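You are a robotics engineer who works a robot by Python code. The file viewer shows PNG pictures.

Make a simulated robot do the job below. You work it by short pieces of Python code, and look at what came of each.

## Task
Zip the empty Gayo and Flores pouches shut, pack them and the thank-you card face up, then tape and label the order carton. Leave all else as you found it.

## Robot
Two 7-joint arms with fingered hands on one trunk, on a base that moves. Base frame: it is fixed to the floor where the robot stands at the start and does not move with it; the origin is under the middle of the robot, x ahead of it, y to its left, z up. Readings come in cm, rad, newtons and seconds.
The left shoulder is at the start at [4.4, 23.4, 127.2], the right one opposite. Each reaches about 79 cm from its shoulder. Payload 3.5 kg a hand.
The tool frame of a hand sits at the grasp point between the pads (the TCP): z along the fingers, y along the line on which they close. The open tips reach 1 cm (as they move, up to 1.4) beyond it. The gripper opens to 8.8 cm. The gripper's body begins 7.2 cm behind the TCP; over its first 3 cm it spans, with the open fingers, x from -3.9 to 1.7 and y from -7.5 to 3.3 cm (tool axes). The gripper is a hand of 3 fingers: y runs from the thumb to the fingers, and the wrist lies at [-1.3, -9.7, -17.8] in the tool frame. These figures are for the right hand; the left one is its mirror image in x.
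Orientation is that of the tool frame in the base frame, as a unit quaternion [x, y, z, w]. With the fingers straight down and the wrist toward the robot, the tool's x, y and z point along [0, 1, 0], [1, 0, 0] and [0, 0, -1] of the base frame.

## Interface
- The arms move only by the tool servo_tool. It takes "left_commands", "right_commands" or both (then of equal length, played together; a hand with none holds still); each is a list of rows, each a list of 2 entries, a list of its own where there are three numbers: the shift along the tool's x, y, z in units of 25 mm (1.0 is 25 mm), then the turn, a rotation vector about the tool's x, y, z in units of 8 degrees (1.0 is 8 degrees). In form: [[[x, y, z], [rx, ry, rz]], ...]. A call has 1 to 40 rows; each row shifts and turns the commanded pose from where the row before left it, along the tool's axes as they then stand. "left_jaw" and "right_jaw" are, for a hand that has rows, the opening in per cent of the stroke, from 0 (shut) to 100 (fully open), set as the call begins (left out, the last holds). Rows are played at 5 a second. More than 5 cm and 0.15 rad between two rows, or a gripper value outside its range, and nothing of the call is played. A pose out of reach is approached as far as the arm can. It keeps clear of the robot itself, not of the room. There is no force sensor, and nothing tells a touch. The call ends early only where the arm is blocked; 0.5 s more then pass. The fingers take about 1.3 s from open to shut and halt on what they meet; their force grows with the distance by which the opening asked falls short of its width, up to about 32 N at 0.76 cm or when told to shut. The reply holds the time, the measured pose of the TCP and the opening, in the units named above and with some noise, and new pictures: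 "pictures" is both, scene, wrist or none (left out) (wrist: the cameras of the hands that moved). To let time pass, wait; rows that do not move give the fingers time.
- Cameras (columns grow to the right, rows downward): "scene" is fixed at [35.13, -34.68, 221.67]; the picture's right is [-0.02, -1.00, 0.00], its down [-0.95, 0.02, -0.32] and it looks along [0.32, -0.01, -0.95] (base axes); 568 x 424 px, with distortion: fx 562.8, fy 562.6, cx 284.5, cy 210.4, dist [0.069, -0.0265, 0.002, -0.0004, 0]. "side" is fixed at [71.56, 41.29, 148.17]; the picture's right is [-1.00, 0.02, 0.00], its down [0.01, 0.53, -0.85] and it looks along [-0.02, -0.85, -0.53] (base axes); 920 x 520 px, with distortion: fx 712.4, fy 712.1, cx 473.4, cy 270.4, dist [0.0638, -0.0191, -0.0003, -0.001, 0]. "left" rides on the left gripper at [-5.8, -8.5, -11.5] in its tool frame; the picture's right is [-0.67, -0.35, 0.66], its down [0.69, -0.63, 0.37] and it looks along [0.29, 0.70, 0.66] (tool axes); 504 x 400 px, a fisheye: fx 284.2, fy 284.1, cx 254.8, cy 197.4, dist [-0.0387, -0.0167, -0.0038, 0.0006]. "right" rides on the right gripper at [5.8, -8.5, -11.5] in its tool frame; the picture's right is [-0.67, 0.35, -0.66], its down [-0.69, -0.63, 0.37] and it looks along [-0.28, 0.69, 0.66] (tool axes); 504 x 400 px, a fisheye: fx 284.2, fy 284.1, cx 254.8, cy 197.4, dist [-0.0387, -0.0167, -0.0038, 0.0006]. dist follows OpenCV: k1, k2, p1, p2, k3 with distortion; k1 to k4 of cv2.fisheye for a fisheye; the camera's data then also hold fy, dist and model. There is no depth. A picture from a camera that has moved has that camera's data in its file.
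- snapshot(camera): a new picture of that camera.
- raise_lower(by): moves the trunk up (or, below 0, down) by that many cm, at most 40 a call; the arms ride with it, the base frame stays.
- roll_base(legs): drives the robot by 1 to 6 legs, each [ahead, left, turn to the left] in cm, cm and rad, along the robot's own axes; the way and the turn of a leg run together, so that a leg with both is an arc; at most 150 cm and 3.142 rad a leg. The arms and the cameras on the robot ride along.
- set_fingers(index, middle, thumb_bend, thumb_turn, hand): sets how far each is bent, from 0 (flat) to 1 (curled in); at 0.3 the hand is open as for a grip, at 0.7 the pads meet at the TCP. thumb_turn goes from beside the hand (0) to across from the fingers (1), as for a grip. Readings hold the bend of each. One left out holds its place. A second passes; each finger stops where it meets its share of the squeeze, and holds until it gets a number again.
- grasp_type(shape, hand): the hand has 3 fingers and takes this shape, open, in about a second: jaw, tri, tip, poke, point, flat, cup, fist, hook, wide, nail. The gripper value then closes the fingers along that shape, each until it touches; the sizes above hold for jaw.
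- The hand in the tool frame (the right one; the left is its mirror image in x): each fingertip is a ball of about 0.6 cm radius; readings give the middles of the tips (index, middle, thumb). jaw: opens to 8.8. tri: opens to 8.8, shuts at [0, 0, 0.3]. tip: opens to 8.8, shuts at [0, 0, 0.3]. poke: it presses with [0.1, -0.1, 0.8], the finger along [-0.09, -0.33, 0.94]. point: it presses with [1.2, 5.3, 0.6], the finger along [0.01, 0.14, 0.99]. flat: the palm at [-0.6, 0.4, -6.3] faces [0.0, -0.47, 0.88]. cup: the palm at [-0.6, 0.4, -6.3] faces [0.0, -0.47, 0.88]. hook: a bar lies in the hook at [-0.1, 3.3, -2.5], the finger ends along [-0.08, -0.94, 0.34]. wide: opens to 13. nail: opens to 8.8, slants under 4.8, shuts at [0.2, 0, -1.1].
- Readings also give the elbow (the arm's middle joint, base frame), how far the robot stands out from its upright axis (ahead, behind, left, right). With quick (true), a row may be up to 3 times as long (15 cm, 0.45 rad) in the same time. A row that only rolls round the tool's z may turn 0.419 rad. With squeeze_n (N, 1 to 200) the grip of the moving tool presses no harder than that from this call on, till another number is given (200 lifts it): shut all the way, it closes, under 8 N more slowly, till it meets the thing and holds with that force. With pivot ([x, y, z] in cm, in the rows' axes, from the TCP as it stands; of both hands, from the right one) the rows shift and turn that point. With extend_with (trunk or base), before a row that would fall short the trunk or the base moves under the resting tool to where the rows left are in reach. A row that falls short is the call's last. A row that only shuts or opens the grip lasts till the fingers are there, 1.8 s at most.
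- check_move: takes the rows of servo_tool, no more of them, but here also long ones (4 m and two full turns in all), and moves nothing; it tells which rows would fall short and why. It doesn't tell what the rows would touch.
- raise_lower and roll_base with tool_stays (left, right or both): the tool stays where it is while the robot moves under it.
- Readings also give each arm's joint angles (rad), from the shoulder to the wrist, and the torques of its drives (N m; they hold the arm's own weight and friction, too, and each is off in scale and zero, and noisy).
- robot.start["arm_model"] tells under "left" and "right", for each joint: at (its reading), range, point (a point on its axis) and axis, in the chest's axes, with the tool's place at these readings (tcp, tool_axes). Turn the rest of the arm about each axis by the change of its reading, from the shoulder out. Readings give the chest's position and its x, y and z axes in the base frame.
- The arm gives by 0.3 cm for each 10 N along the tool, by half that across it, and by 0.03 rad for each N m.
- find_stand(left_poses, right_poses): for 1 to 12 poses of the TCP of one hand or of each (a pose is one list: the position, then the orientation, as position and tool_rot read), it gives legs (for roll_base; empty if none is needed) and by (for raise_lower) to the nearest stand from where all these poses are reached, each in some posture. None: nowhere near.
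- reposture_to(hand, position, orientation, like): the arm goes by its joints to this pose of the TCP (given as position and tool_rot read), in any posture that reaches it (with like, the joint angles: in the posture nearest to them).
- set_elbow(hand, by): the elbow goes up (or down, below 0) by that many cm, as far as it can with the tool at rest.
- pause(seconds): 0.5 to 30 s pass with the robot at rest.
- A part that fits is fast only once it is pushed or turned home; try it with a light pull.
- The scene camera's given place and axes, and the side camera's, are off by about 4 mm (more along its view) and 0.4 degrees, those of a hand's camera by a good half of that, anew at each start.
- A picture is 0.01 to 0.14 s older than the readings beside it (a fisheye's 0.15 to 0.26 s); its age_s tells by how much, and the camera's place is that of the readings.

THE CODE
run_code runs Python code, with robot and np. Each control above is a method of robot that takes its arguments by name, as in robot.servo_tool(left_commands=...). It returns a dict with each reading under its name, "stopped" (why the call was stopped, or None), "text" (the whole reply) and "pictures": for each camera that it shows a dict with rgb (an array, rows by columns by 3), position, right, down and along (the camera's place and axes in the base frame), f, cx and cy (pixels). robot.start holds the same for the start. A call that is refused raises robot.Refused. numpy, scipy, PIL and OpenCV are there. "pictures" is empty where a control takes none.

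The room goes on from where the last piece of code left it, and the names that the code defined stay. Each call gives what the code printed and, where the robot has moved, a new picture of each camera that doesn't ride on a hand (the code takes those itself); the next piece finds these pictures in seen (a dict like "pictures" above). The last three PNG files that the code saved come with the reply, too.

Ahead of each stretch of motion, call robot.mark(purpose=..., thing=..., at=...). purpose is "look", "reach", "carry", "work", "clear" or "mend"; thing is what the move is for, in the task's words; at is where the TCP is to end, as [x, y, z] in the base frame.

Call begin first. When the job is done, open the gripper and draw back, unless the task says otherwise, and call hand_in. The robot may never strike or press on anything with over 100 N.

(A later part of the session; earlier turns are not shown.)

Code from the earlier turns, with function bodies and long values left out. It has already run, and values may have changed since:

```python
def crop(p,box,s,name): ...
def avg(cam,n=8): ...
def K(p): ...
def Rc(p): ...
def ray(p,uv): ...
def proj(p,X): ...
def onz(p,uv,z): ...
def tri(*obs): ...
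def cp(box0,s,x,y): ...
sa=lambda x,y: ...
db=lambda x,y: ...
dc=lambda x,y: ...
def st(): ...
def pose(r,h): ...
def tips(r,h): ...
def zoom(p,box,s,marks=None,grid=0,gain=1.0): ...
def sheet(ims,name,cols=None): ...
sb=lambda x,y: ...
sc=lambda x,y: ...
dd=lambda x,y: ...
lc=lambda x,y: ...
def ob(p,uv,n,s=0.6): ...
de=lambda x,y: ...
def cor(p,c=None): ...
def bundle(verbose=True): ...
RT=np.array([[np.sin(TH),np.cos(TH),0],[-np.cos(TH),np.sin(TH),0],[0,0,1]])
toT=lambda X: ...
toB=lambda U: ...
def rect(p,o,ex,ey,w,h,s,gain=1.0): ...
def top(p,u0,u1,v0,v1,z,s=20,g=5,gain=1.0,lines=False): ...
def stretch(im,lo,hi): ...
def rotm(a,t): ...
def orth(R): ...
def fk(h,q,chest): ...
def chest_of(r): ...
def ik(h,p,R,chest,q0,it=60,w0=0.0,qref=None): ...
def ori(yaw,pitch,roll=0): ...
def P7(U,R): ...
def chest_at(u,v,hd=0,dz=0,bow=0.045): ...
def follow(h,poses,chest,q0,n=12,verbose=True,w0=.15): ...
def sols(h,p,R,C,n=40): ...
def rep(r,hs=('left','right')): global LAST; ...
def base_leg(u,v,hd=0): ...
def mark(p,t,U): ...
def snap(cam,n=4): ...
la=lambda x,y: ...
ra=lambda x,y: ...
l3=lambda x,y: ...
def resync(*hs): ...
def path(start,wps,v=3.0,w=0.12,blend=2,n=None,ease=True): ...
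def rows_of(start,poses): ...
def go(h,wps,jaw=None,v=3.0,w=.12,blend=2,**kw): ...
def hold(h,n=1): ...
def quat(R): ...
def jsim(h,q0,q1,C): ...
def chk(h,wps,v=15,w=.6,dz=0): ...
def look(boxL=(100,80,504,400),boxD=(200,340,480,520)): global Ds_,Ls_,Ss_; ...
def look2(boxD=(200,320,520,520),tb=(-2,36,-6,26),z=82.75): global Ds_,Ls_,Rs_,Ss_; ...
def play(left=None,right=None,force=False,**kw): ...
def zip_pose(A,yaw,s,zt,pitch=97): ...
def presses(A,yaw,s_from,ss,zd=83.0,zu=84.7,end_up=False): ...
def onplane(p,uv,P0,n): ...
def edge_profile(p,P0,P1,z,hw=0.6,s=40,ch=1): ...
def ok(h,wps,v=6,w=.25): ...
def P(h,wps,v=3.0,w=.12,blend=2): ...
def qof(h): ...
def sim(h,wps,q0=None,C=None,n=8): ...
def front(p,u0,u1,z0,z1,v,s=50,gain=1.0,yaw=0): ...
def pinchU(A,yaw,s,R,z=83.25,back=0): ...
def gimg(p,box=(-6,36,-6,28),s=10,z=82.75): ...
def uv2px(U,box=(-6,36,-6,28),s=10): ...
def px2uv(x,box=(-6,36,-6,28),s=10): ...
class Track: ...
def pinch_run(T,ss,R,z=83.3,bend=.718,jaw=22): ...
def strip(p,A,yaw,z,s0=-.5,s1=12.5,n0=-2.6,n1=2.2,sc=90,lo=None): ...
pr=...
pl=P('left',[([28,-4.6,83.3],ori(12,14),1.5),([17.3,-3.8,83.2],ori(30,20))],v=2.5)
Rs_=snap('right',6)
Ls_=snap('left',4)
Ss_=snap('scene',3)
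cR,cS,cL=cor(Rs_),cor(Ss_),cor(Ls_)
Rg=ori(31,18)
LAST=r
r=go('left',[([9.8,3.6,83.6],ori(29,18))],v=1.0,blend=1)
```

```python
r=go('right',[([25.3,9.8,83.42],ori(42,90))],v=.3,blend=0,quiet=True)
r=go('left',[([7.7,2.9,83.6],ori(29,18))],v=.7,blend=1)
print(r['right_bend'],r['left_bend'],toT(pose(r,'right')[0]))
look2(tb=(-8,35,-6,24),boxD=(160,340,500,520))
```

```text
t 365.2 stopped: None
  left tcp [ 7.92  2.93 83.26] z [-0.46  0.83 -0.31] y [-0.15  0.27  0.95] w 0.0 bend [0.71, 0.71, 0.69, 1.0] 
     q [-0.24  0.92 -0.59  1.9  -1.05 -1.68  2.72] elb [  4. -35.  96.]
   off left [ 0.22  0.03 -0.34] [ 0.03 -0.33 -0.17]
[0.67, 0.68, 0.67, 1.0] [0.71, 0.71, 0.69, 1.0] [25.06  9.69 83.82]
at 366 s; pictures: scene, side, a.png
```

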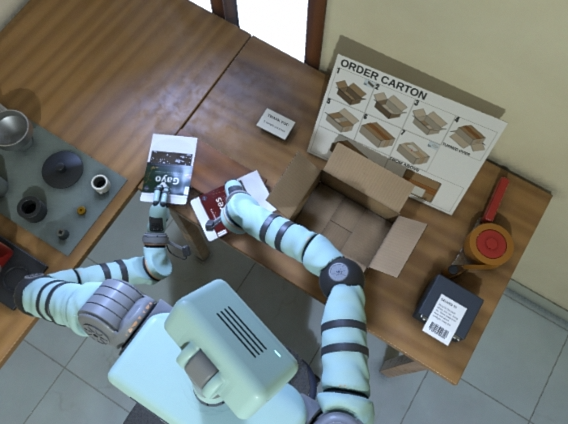

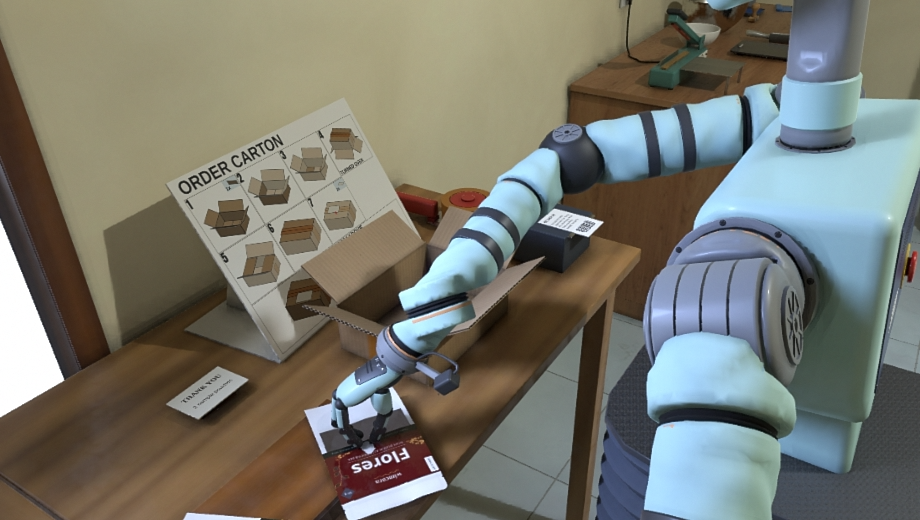

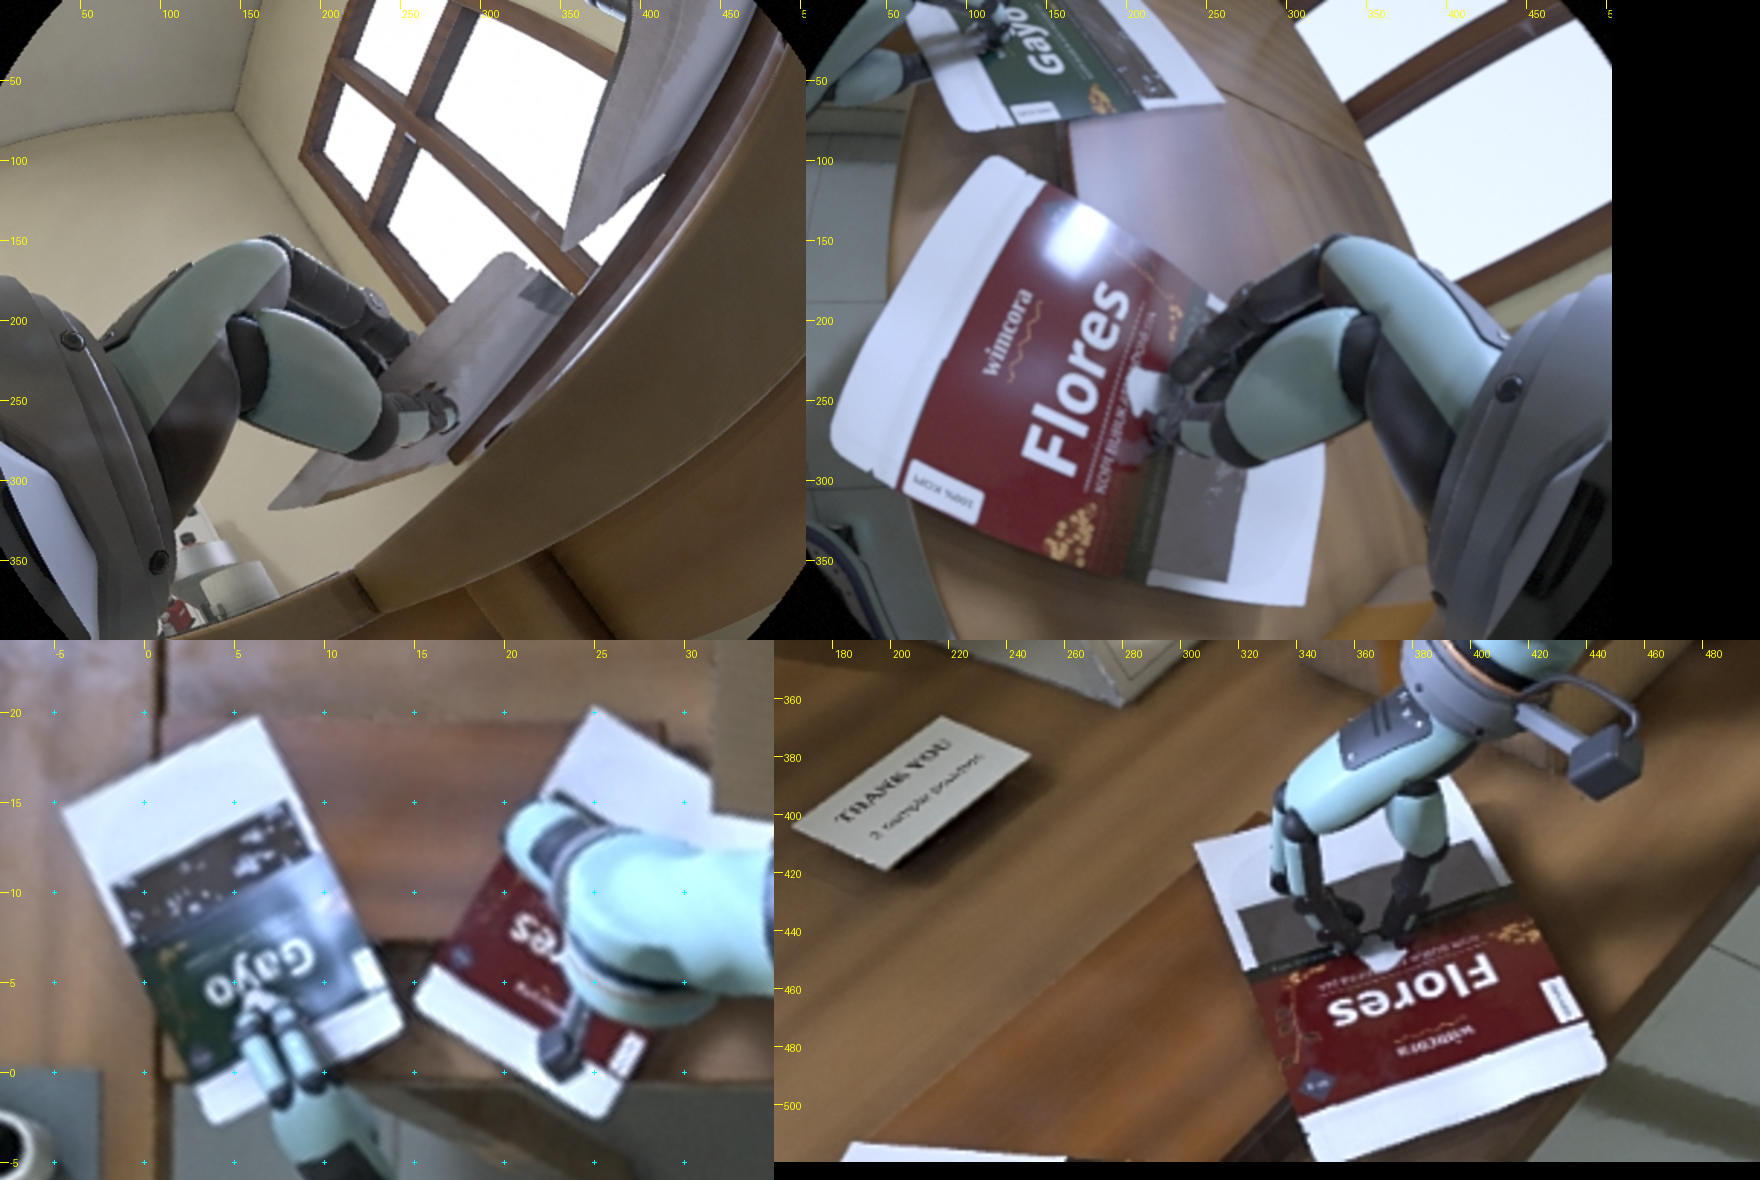

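```python
best=None
for y1 in (92,86,80,74,68):
    w=[([25.2,9.8,83.72],ori(44,90),.4),([24.6,10.2,83.72],ori((42+y1)/2,90)),([23.4,11.2,83.72],ori(y1,90))]
    a=ok('right',w+[([23.4,11.2,88],ori(y1,90))]); print(y1,a[0],a[2][:100])
    if a[0]: best=w; break
mark('mend','Flores pouch',[23.4,11.2,83.8])
r=go('right',best,v=.7,w=.1,jaw=28,squeeze_n=200)
look2(tb=(-8,35,-6,24),boxD=(160,340,500,520))
```

```text
92 False right hand would fall short: row 4, 5, 6 (row 4: joint 7 at its end (1 is at the shoulder); short by
86 False right hand would fall short: row 4, 5, 6 (row 4: joint 7 at its end (1 is at the shoulder); short by
80 False right hand would fall short: row 5, 6 (row 5: joint 7 at its end (1 is at the shoulder); short by 0.
74 False right hand would fall short: row 4, 5 (row 4: joint 7 at its end (1 is at the shoulder); short by 0.
68 True every row is in reach
t 371.5 stopped: None
  right tcp [23.46 10.9  83.97] z [-0. -0. -1.] y [-0.92  0.38  0.  ] w 1.59 bend [0.64, 0.64, 0.63, 1.0] 
     q [ 1.79 -0.14 -1.8   0.9  -1.61  0.56 -2.99] elb [ 58.  -1. 113.]
   off right [ 0.06 -0.3   0.25] [-0.02  0.23 -0.54]
at 372 s; pictures: scene, side, a.png
```

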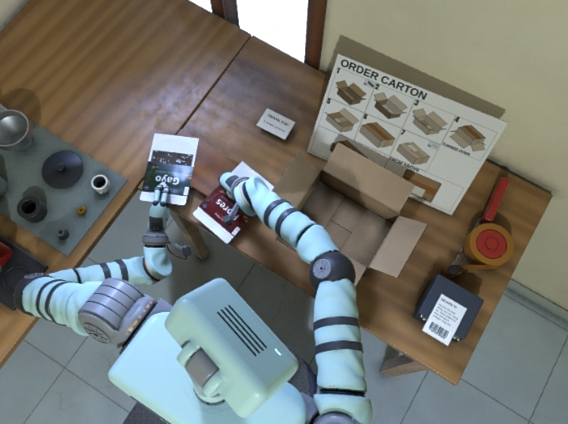

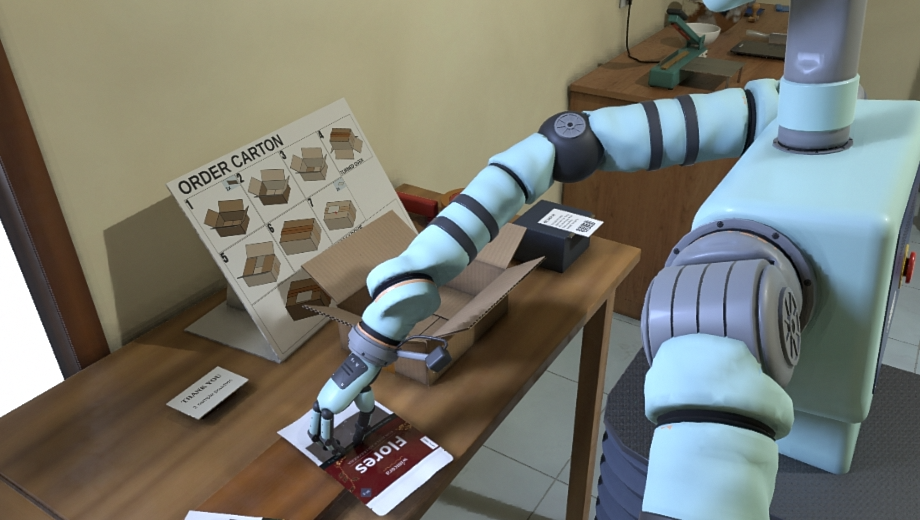

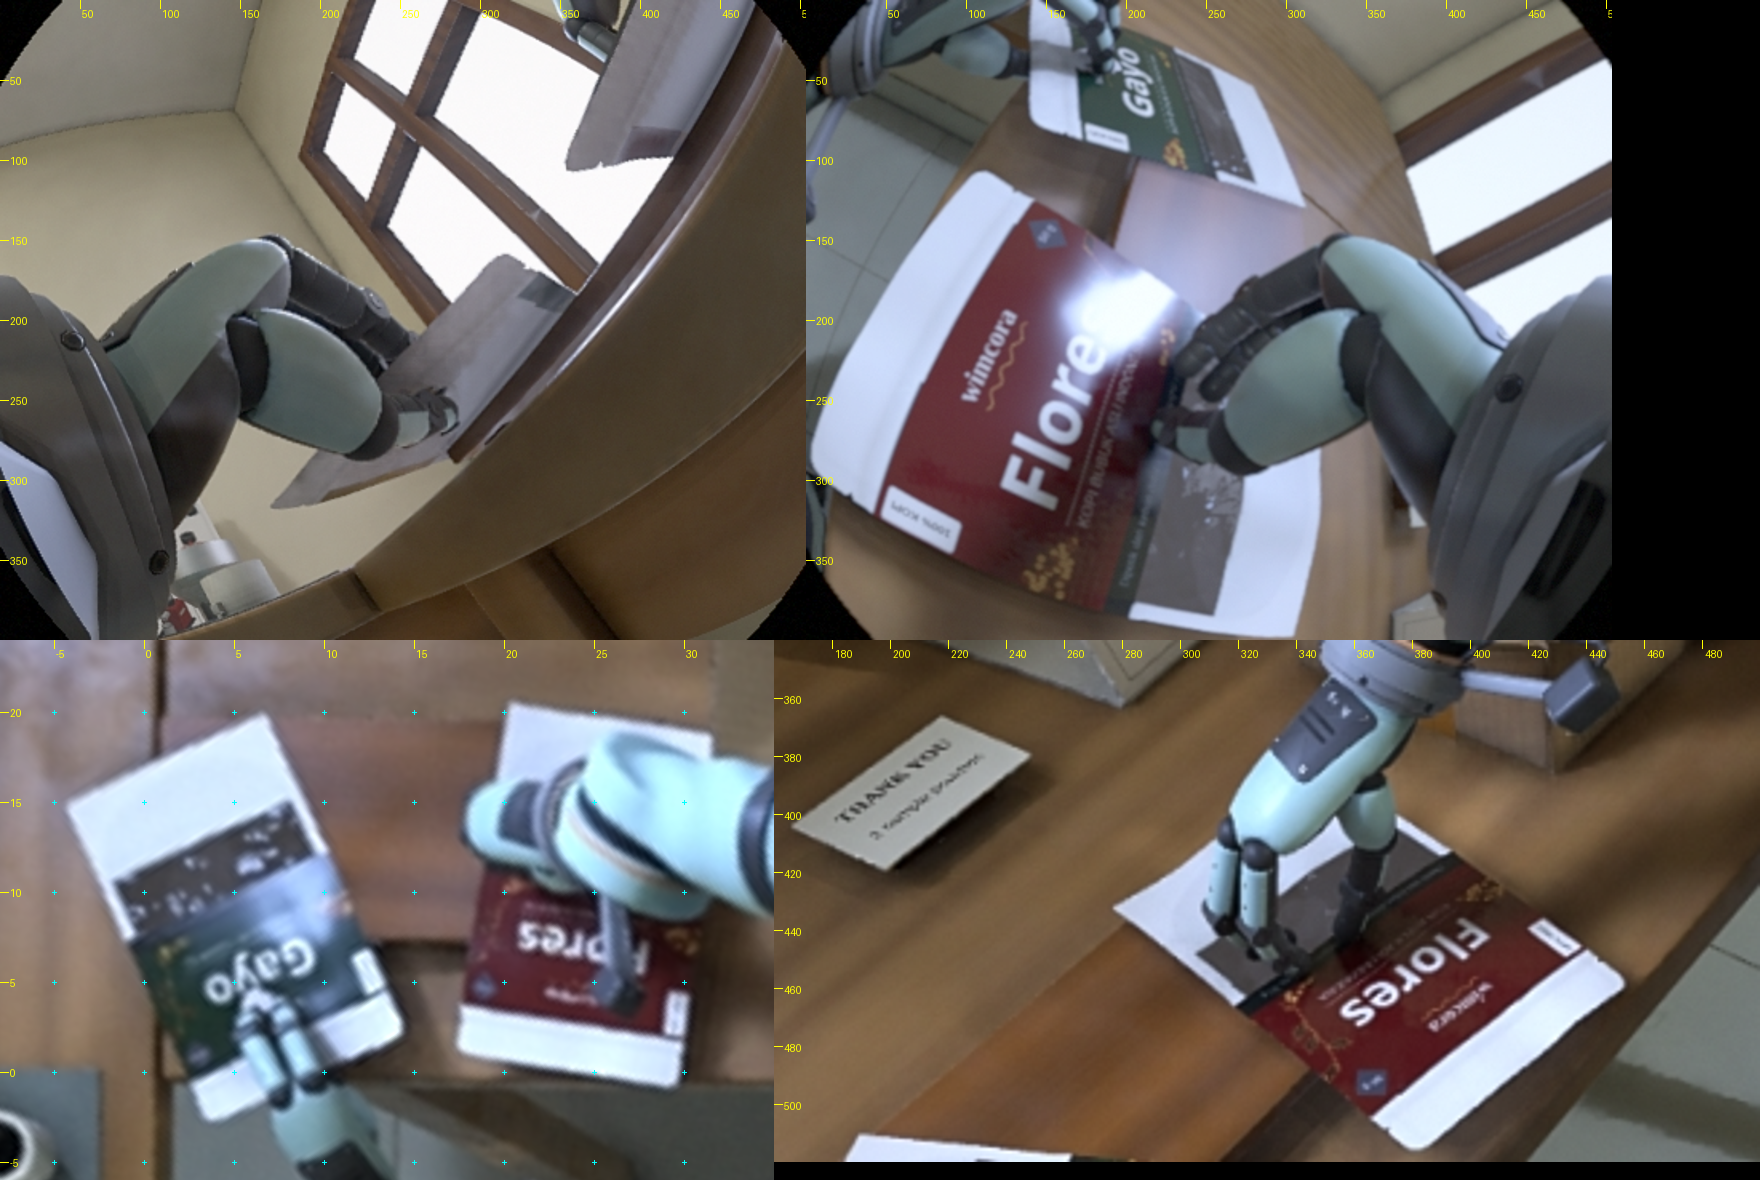

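```python
mark('clear','Flores pouch',[76,17,103])
r=go('right',[([23.4,11.0,86.5],ori(66,90))],v=1.3,blend=1,quiet=True)
Sx=snap('side',1)
pr=P('right',[([26,9,92],ori(62,88)),([33,8,98],ori(62,82)),([55,10,103],ori(68,65)),([76,16,103],ori(65,65))],v=4,w=.14)
mark('carry','Gayo pouch',[12,12,104])
pl=hold('left',3)+P('left',[([7.5,4,88],ori(28,28)),([6.5,8,95],ori(24,48)),([10,12,104],ori(8,72))],v=2.0,w=.11)
r=play(left=pl,right=pr)
Ls_=snap('left',1);Rs_=snap('right',1);Ds_=snap('side',1);Ss_=snap('scene',1)
sheet([zoom(Ls_,(0,0,504,400),1.6,None,50,1.4),zoom(Rs_,(0,0,504,400),1.6,None,50,1.4),zoom(Ss_,(100,60,330,260),3.5),zoom(Ds_,(0,250,460,520),2,None,20)],'a.png',2)
```

```text
t 377.9 stopped: None
  left tcp [  9.95  12.17 103.88] z [-0.03  0.31 -0.95] y [-0.14  0.94  0.31] w 0.0 bend [0.71, 0.71, 0.69, 1.0] 
     q [-0.72  1.75  0.81  2.23  1.12 -0.95  1.41] elb [ -3. -28. 122.]
  right tcp [ 76.1   15.16 103.16] z [-0.39  0.19 -0.9 ] y [-0.81  0.39  0.43] w 2.56 bend [0.59, 0.59, 0.59, 1.0] 
     q [ 2.31  1.52 -2.58  1.86 -2.58 -0.73 -1.75] elb [ 98. -14. 131.]
   off left [-0.05  0.17 -0.12] [ 0.12 -0.54  0.04]
   off right [ 0.1  -0.84  0.16] [ 0.13  0.32 -0.81]
at 378 s; pictures: scene, side, a.png
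```

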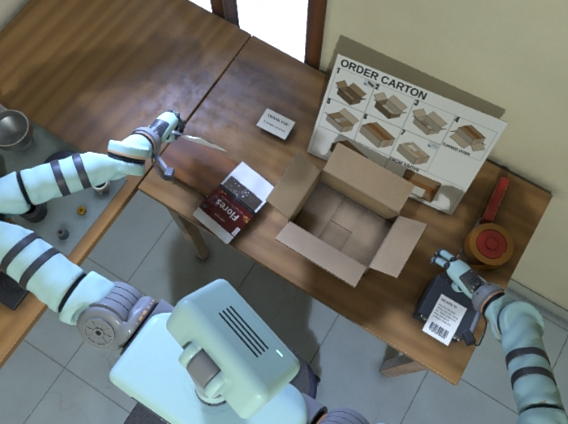

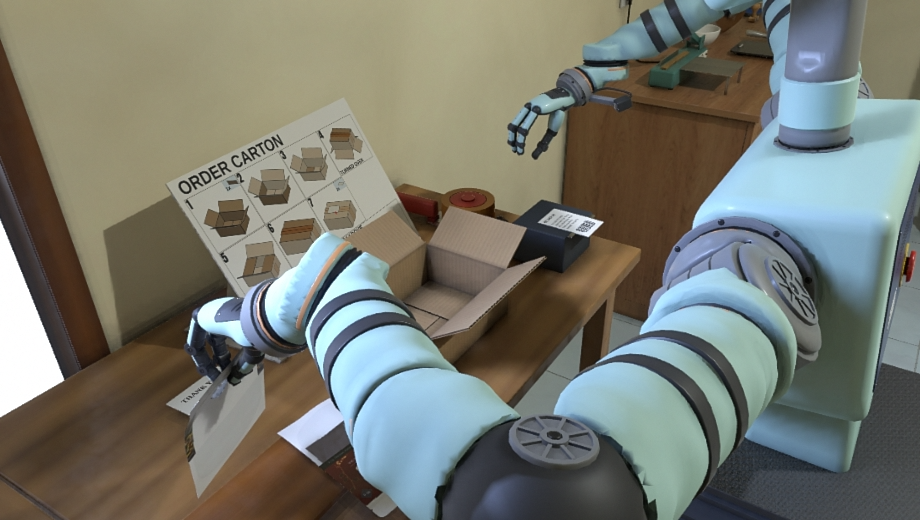

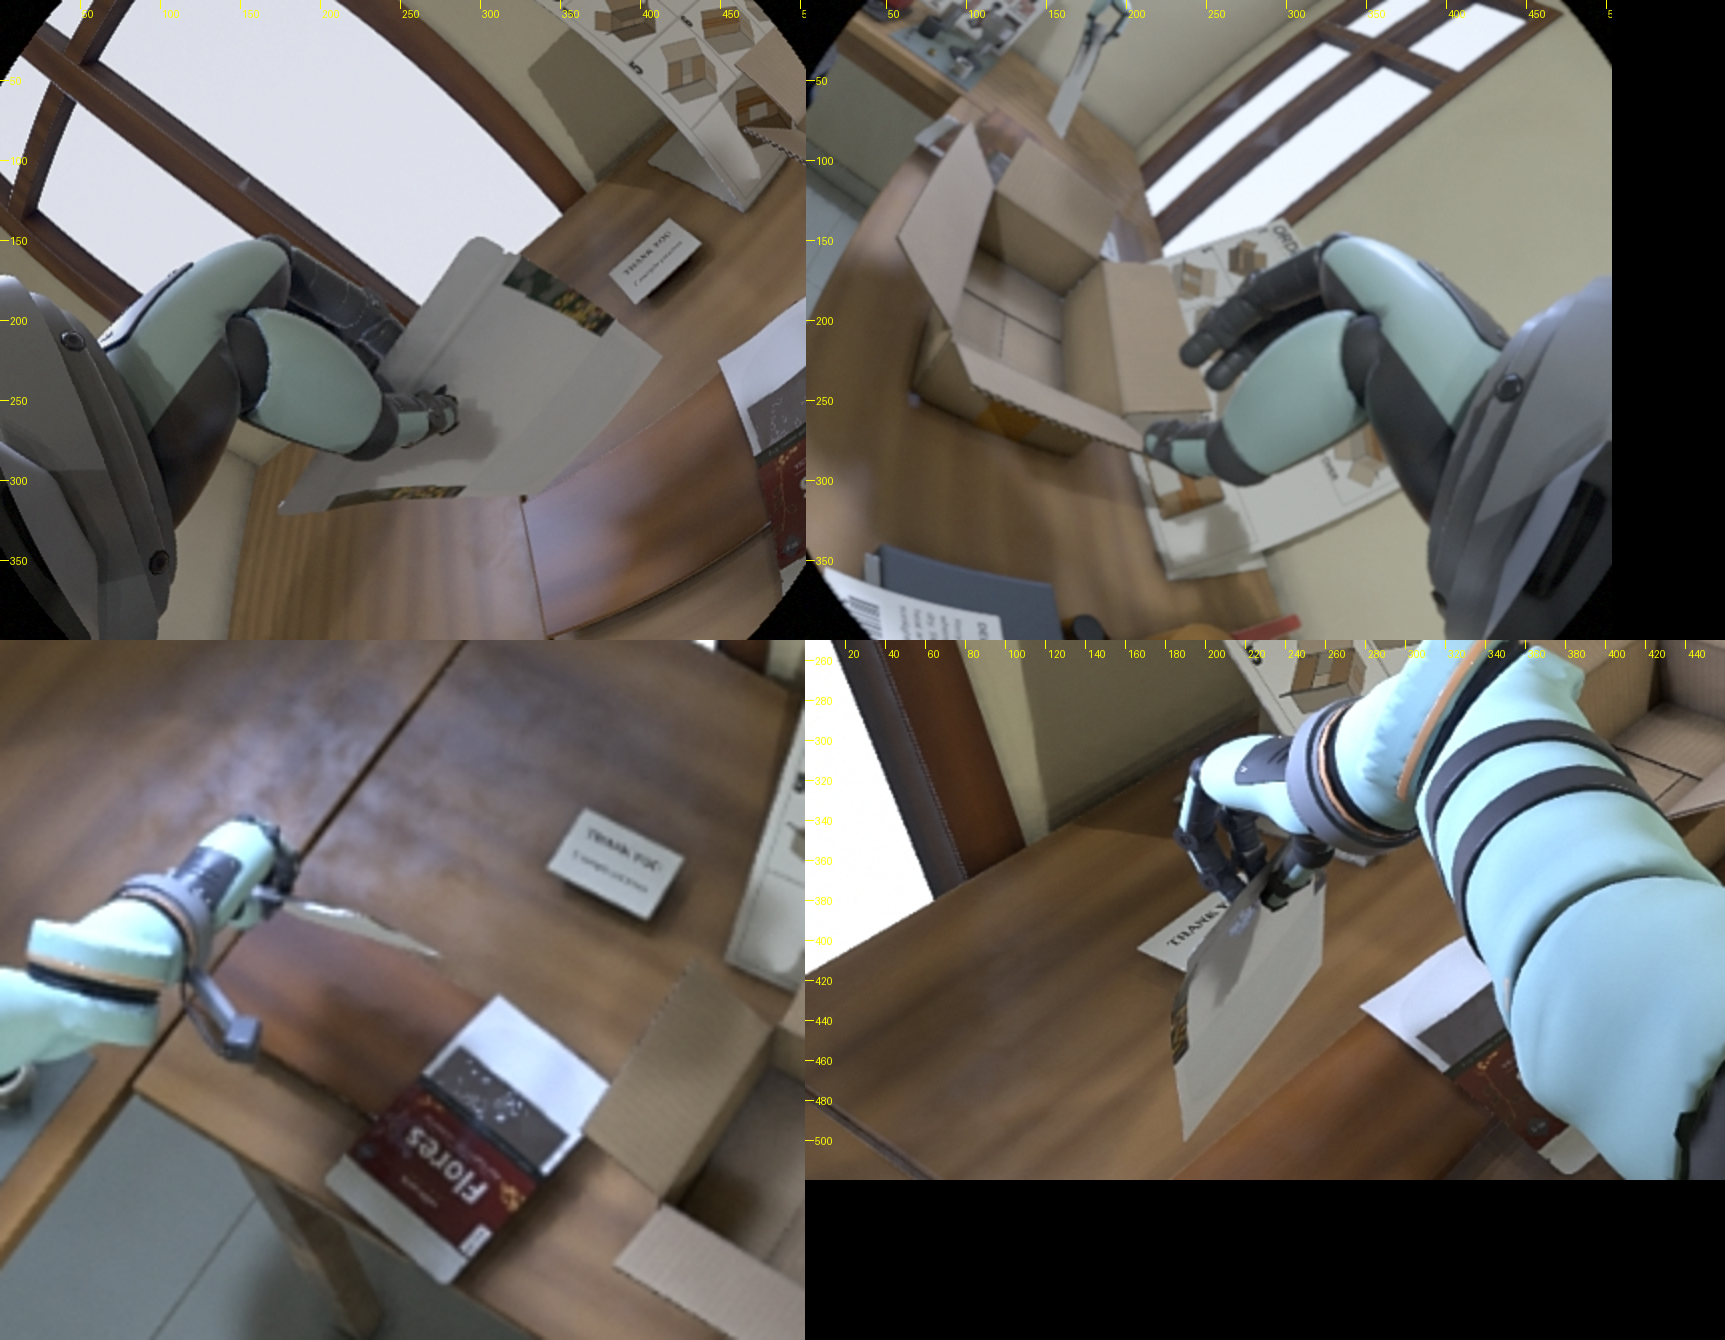

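```python
mark('carry','Gayo pouch',[48,19.2,86])
w=[([28,16,111],ori(-42,85)),([50,19.2,111],ori(-88,86)),([56,19.2,108],ori(-90,85)),([56.5,19.2,101],ori(-90,84))]
r=go('left',w,v=3,w=.12)
def look4(bS=(240,120,450,300),bD=(280,170,580,400)):
    global Ls_,Rs_,Ds_,Ss_
    Ls_=snap('left',1);Rs_=snap('right',1);Ds_=snap('side',1);Ss_=snap('scene',1)
    sheet([zoom(Ls_,(0,0,504,400),1.7,None,50,1.3),zoom(Rs_,(0,0,504,400),1.7,None,50,1.3),zoom(Ss_,bS,857/(bS[2]-bS[0]),None,20),zoom(Ds_,bD,857/(bD[2]-bD[0]),None,20)],'a.png',2)
look4()
```

```text
t 384.8 stopped: None
  left tcp [ 56.78  19.39 100.96] z [ 0.11 -0.   -0.99] y [0.99 0.   0.11] w 0.0 bend [0.71, 0.72, 0.71, 1.0] 
     q [ 1.35  0.43 -0.73  1.34  2.   -1.54 -0.11] elb [ 24.   3. 109.]
   off left [ 0.28  0.19 -0.04] [-0.09 -0.13  0.19]
at 385 s; pictures: scene, side, a.png
```

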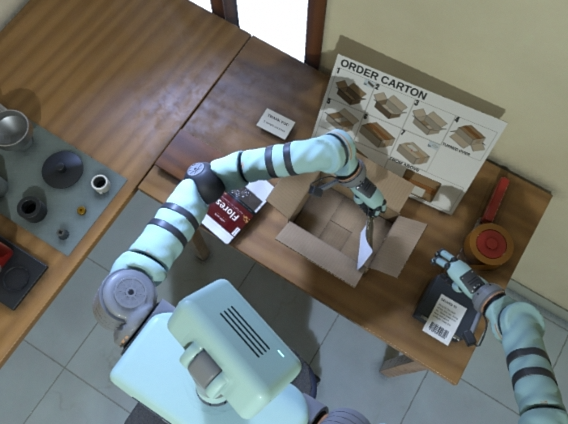

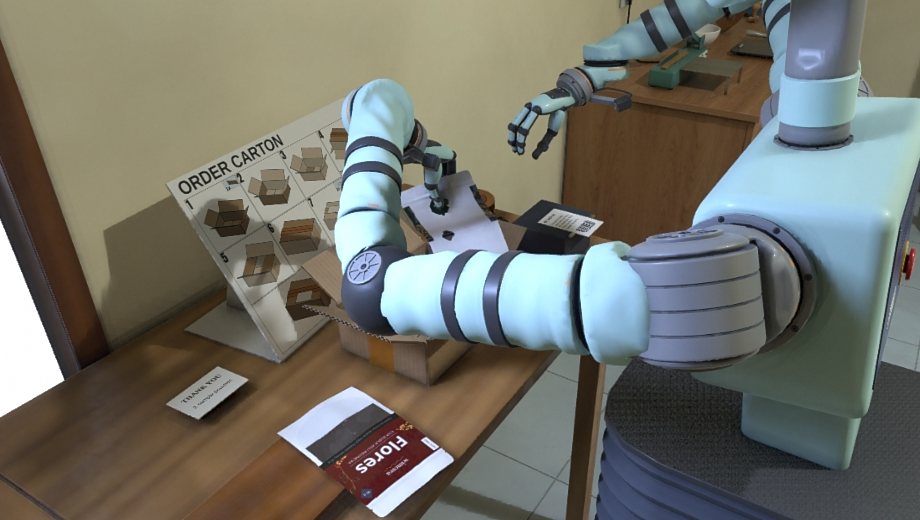

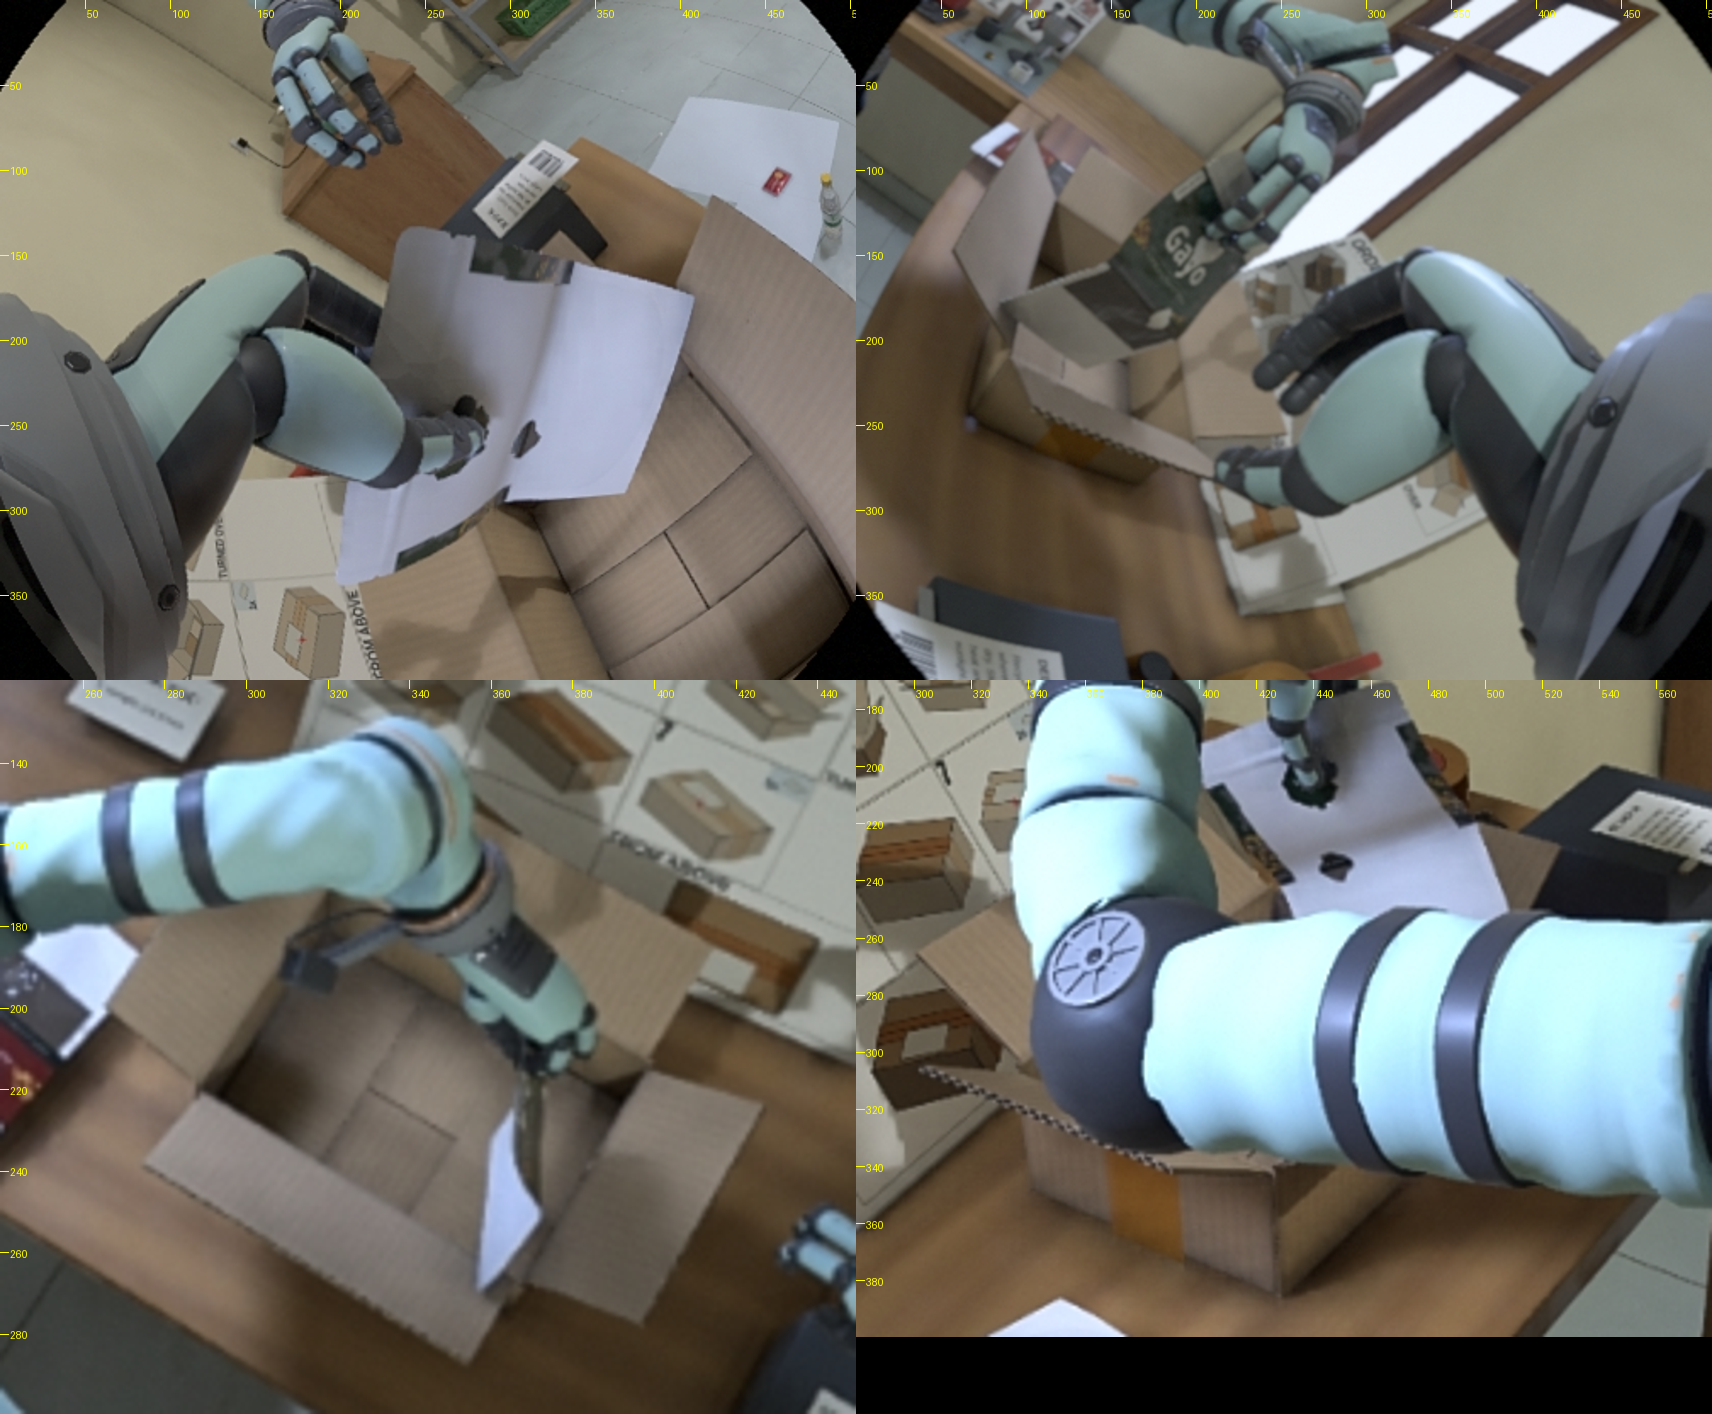

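```python
mark('mend','Gayo pouch',[56.5,21,106])
r=go('left',[([56.5,21,106],ori(-90,84))],v=2.5,blend=1)
look4(bD=(330,100,580,330))
```

```text
t 386.7 stopped: None
  left tcp [ 56.56  21.   105.81] z [ 0.11 -0.01 -0.99] y [0.99 0.   0.11] w 0.0 bend [0.71, 0.72, 0.71, 1.0] 
     q [ 1.48  0.43 -0.71  1.21  2.1  -1.62 -0.11] elb [ 25.   4. 112.]
   off left [ 0.06  0.   -0.19] [-0.31 -0.19  0.07]
at 387 s; pictures: scene, side, a.png
```

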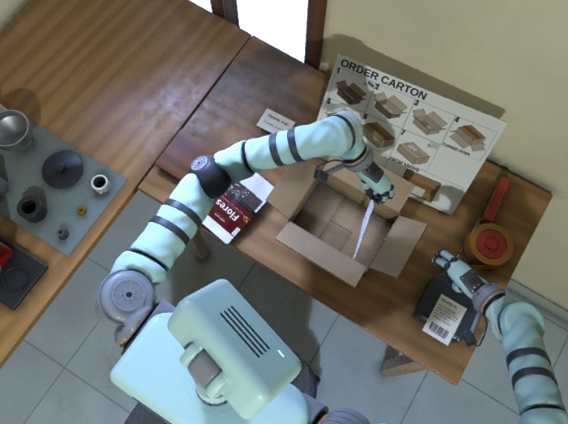

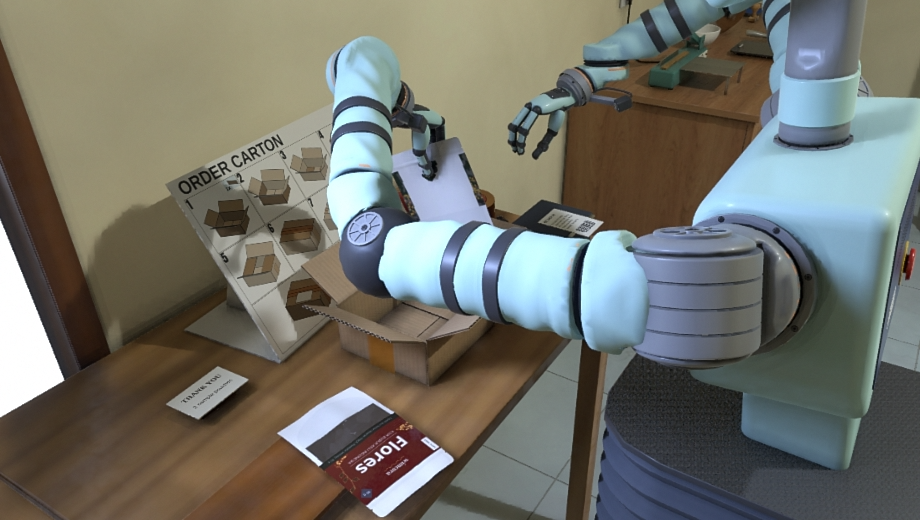

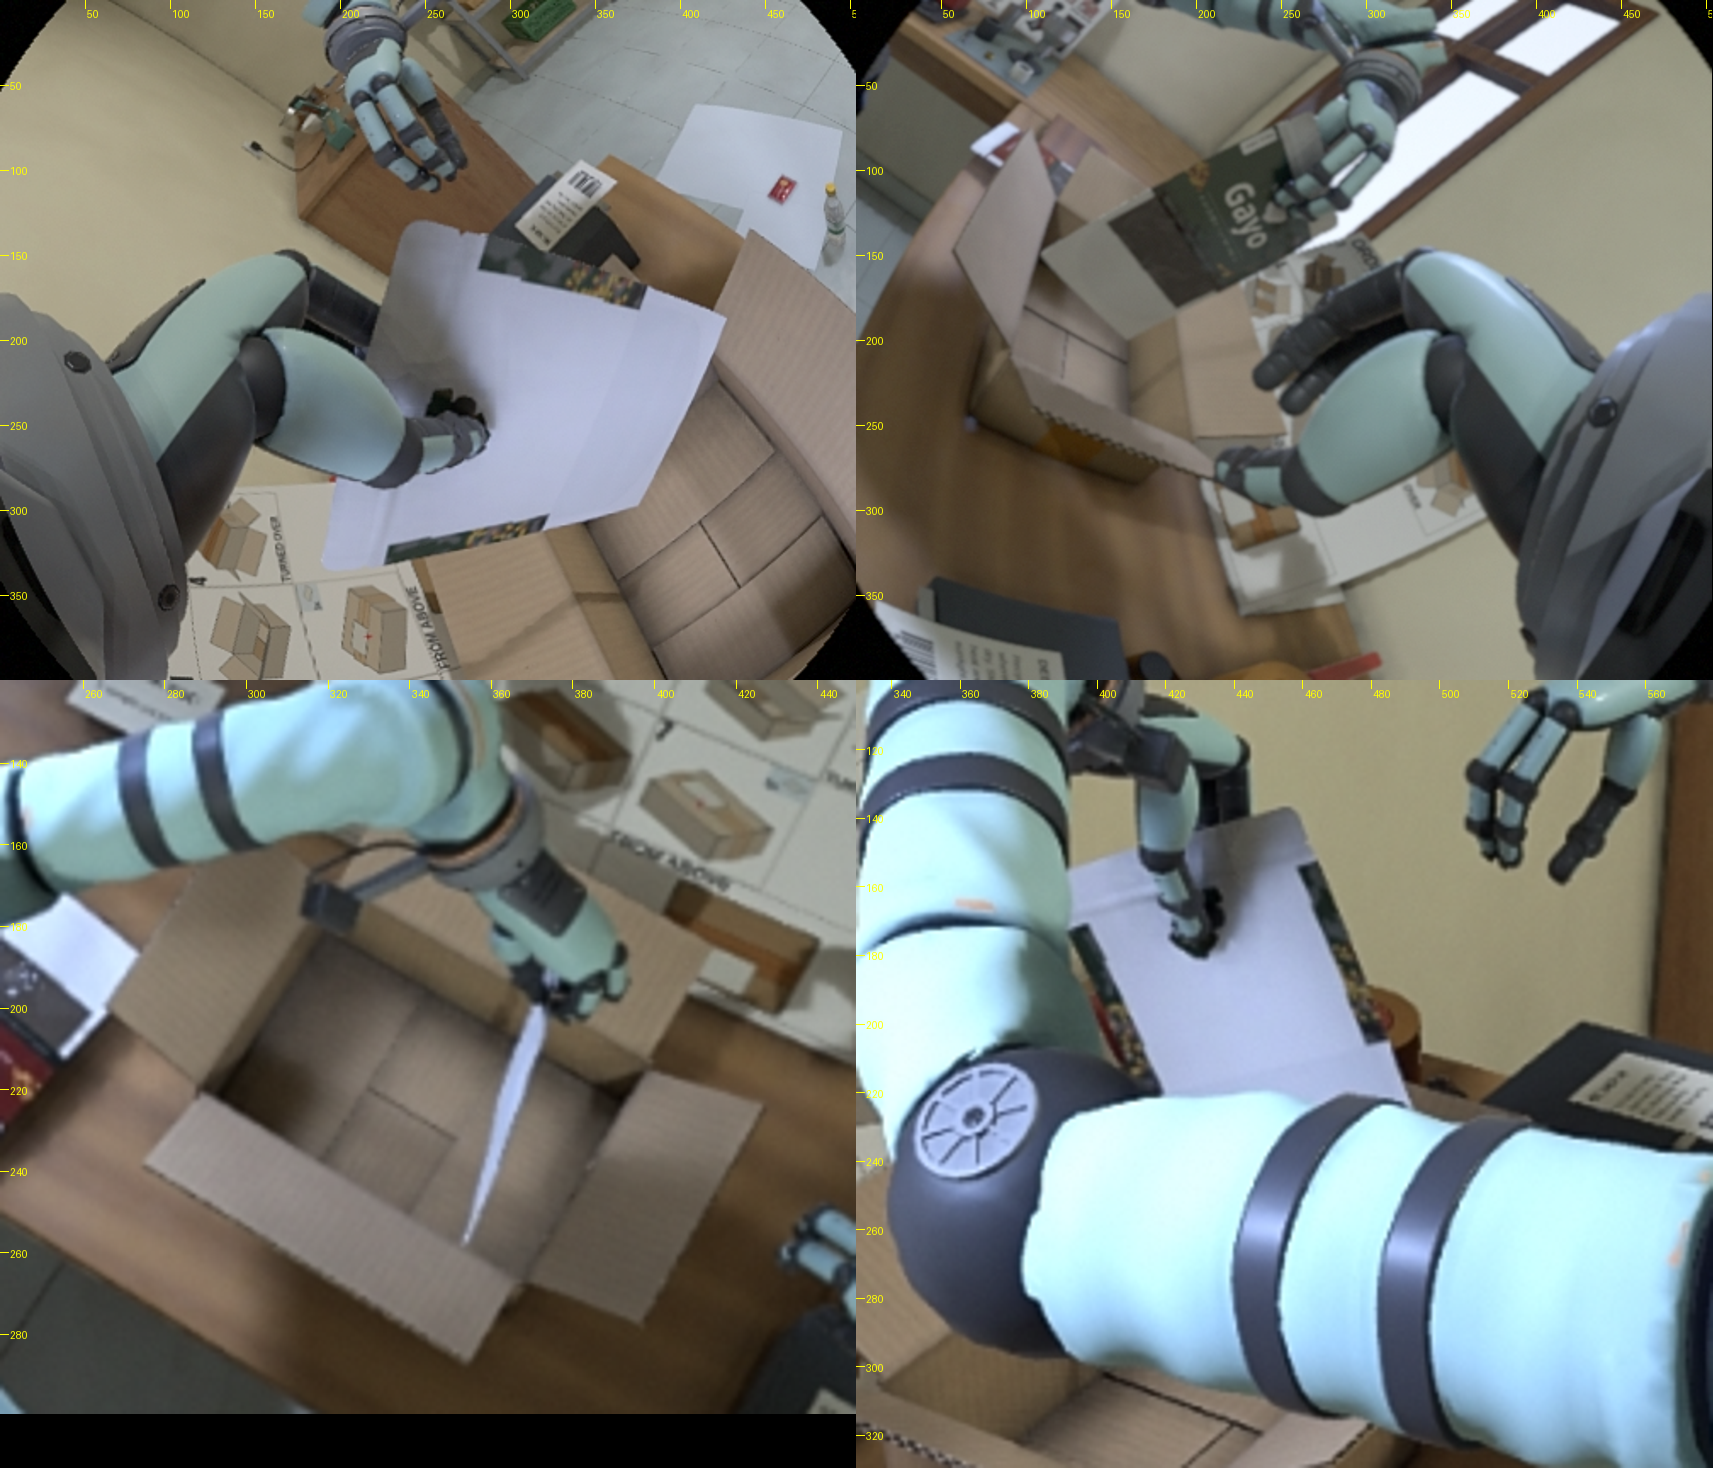

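```python
cL,cR,cD,cS=cor(Ls_),cor(Rs_),cor(Ds_),cor(Ss_)
obs={'BF':[(cL,(427,187)),(cR,(109,150)),(cS,(353.5,258.5))],'BB':[(cL,(375,297)),(cR,(162,200))],'TF':[(cL,(239,127)),(cD,(458,135.5))],'TB':[(cL,(187,336)),(cR,(285,125))]}
Cn={}
for k,o in obs.items():
    X,e=tri(*o); Cn[k]=toT(X); print(k,Cn[k],e)
ax=(Cn['BF']+Cn['BB']-Cn['TF']-Cn['TB'])/2; lat=(Cn['BB']-Cn['BF']+Cn['TB']-Cn['TF'])/2
print(ax,np.linalg.norm(ax),lat,np.linalg.norm(lat),np.degrees(np.arctan2(-ax[1],-ax[2])),np.degrees(np.arctan2(lat[2],lat[1])))
```

```text
BF [59.28  9.99 93.39] [1.4, 0.2, 0.7]
BB [56.42 20.84 89.19] [0.2, 0.1]
TF [ 57.65  16.77 111.26] [1.2, 0.4]
TB [ 53.72  26.89 107.49] [0.8, 0.3]
[  2.16  -6.42 -18.08] 19.31042619641988 [-3.4  10.48 -3.98] 11.71813170831404 19.540931810254 -20.81219343457393
at 387 s; pictures: none, as the robot has not moved
```

```python
def frame(a,l):
    a=np.array(a,float);a/=np.linalg.norm(a); l=np.array(l,float); l-=a*(a@l); l/=np.linalg.norm(l); return np.stack([a,l,np.cross(a,l)],1)
F0=RT@frame(ax,lat); Rh=pose(LAST,'left')[1]; Rel=F0.T@Rh   # hand in pouch frame
def Rlay(tilt): return RT@frame([np.sin(np.radians(tilt)),0,-np.cos(np.radians(tilt))],[0,1,0])@Rel
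def handpts(h,jaw=0):
    sx=1 if h=='right' else -1; o=.6+.0435*jaw
    pts=[((.5,o,.3),.65),((-.9,o,.3),.65),((0,-o,.3),.65)]
    for x in(.5,-1.3): pts+=[((x,(o+3.3+.02*jaw)/2,-1.3),.8),((x,3.3+.02*jaw,-3),.9),((x,3.1,-7.2),1.1)]
    pts+=[((0,-o-1.1,-1.3),.9),((0,-2.6-.02*jaw,-4.3),1.4),((0,-2.5,-7.5),2),((-.8,0,-8.5),2.6),((-1.2,-4,-11),3.6),((-1.3,-7,-14.5),4.2),((-1.3,-9.7,-17.8),4.8),((5.8,-8.5,-11.5),1.2),((6.3,-9.6,-12.6),2.2),((3,-7.5,-12),1.2)]
    return np.array([[sx*p[0],p[1],p[2]] for p,r in pts]),np.array([r for p,r in pts])
CART=dict(u0=40.55,u1=63.0,v0=11.2,v1=27.2,z=88.15); FL=dict(L=32,R=32,F=32,B=32)  # flap angle above horizontal, outward; 180 = shut
def panels():
    c=CART;u0,u1,v0,v1,z=c['u0'],c['u1'],c['v0'],c['v1'],c['z'];H=z-79.85;o={}
    o['wL']=([u0,v0,z],[0,v1-v0,0],[0,0,-H]);o['wR']=([u1,v0,z],[0,v1-v0,0],[0,0,-H]);o['wF']=([u0,v0,z],[u1-u0,0,0],[0,0,-H]);o['wB']=([u0,v1,z],[u1-u0,0,0],[0,0,-H])
    cs=lambda k:(7.9*np.cos(np.radians(FL[k])),7.9*np.sin(np.radians(FL[k])))
    a,b=cs('L');o['fL']=([u0,v0,z],[0,v1-v0,0],[-a,0,b]);a,b=cs('R');o['fR']=([u1,v0,z],[0,v1-v0,0],[a,0,b])
    a,b=cs('F');o['fF']=([u0,v0,z],[u1-u0,0,0],[0,-a,b]);a,b=cs('B');o['fB']=([u0,v1,z],[u1-u0,0,0],[0,a,b])
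    o['sign']=([33,33,80],[42,4,0],[-1.4,15,26]); o['table']=([0,0,79.85],[95,0,0],[0,56,0])
    return {k:tuple(np.array(x,float) for x in v) for k,v in o.items()}
def clear(h,U,R,jaw=0,skip=(),first=0):
    pts,rr=handpts(h,jaw); X=np.array(U)+pts@(RT.T@R).T; out={}
    for k,(o,a,b) in panels().items():
        if k in skip: continue
        s=np.clip((X-o)@a/(a@a),0,1);t=np.clip((X-o)@b/(b@b),0,1); d=(np.linalg.norm(X-o-s[:,None]*a-t[:,None]*b,axis=1)-rr-.15)[first:]
        out[k]=(round(float(d.min()),1),int(d.argmin())+first)
    return dict(sorted(out.items(),key=lambda kv:kv[1][0])[:3])
for U,t in (([57.5,19.2,101],6),([59,19.2,96.5],6),([54,19.2,93],15),([49,19.2,88],15),([48,19.2,86],10),([48,19.2,86],20),([47.3,19.2,84.5],10)):
    R=Rlay(t); print(U,t,(RT.T@R)[:,2],clear('left',U,R),clear('left',U,R,45))
w=[([56.5,19.4,106],Rlay(6)),([58,19.2,97],Rlay(6)),([54,19.2,93],Rlay(15)),([48,19.2,86],Rlay(12))]
print(ok('left',w))
```

```text
[57.5, 19.2, 101] 6 [ 0.2   0.31 -0.93] {'fR': (12.4, 0), 'wR': (12.6, 0), 'wF': (13.7, 0)} {'fR': (11.6, 0), 'wR': (12.2, 0), 'wB': (13.4, 2)}
[59, 19.2, 96.5] 6 [ 0.2   0.31 -0.93] {'fR': (7.8, 0), 'wR': (7.9, 0), 'wF': (10.1, 0)} {'fR': (7.0, 0), 'wR': (7.5, 0), 'wF': (9.8, 0)}
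[54, 19.2, 93] 15 [ 0.34  0.31 -0.89] {'fL': (6.7, 17), 'wF': (7.9, 0), 'fF': (7.9, 0)} {'fL': (6.7, 17), 'wB': (7.3, 2), 'fB': (7.3, 2)}
[49, 19.2, 88] 15 [ 0.34  0.31 -0.89] {'fL': (-0.1, 17), 'wL': (4.0, 10), 'wF': (5.3, 4)} {'fL': (-0.1, 17), 'wL': (3.2, 10), 'wF': (5.2, 4)}
[48, 19.2, 86] 10 [ 0.26  0.31 -0.91] {'fL': (-1.0, 17), 'wL': (2.6, 10), 'wF': (4.6, 4)} {'fL': (-1.0, 17), 'wL': (1.8, 10), 'wF': (4.3, 4)}
[48, 19.2, 86] 20 [ 0.41  0.31 -0.85] {'fL': (-0.9, 17), 'wL': (1.9, 10), 'wF': (4.6, 4)} {'fL': (-0.9, 17), 'wL': (1.0, 10), 'table': (4.3, 2)}
[47.3, 19.2, 84.5] 10 [ 0.26  0.31 -0.91] {'fL': (-2.0, 17), 'wL': (1.6, 11), 'table': (3.5, 0)} {'fL': (-2.0, 17), 'wL': (0.8, 10), 'table': (3.2, 2)}
(True, [2, 4, 5, 7], 'every row is in reach')
at 390 s; pictures: scene, side
```

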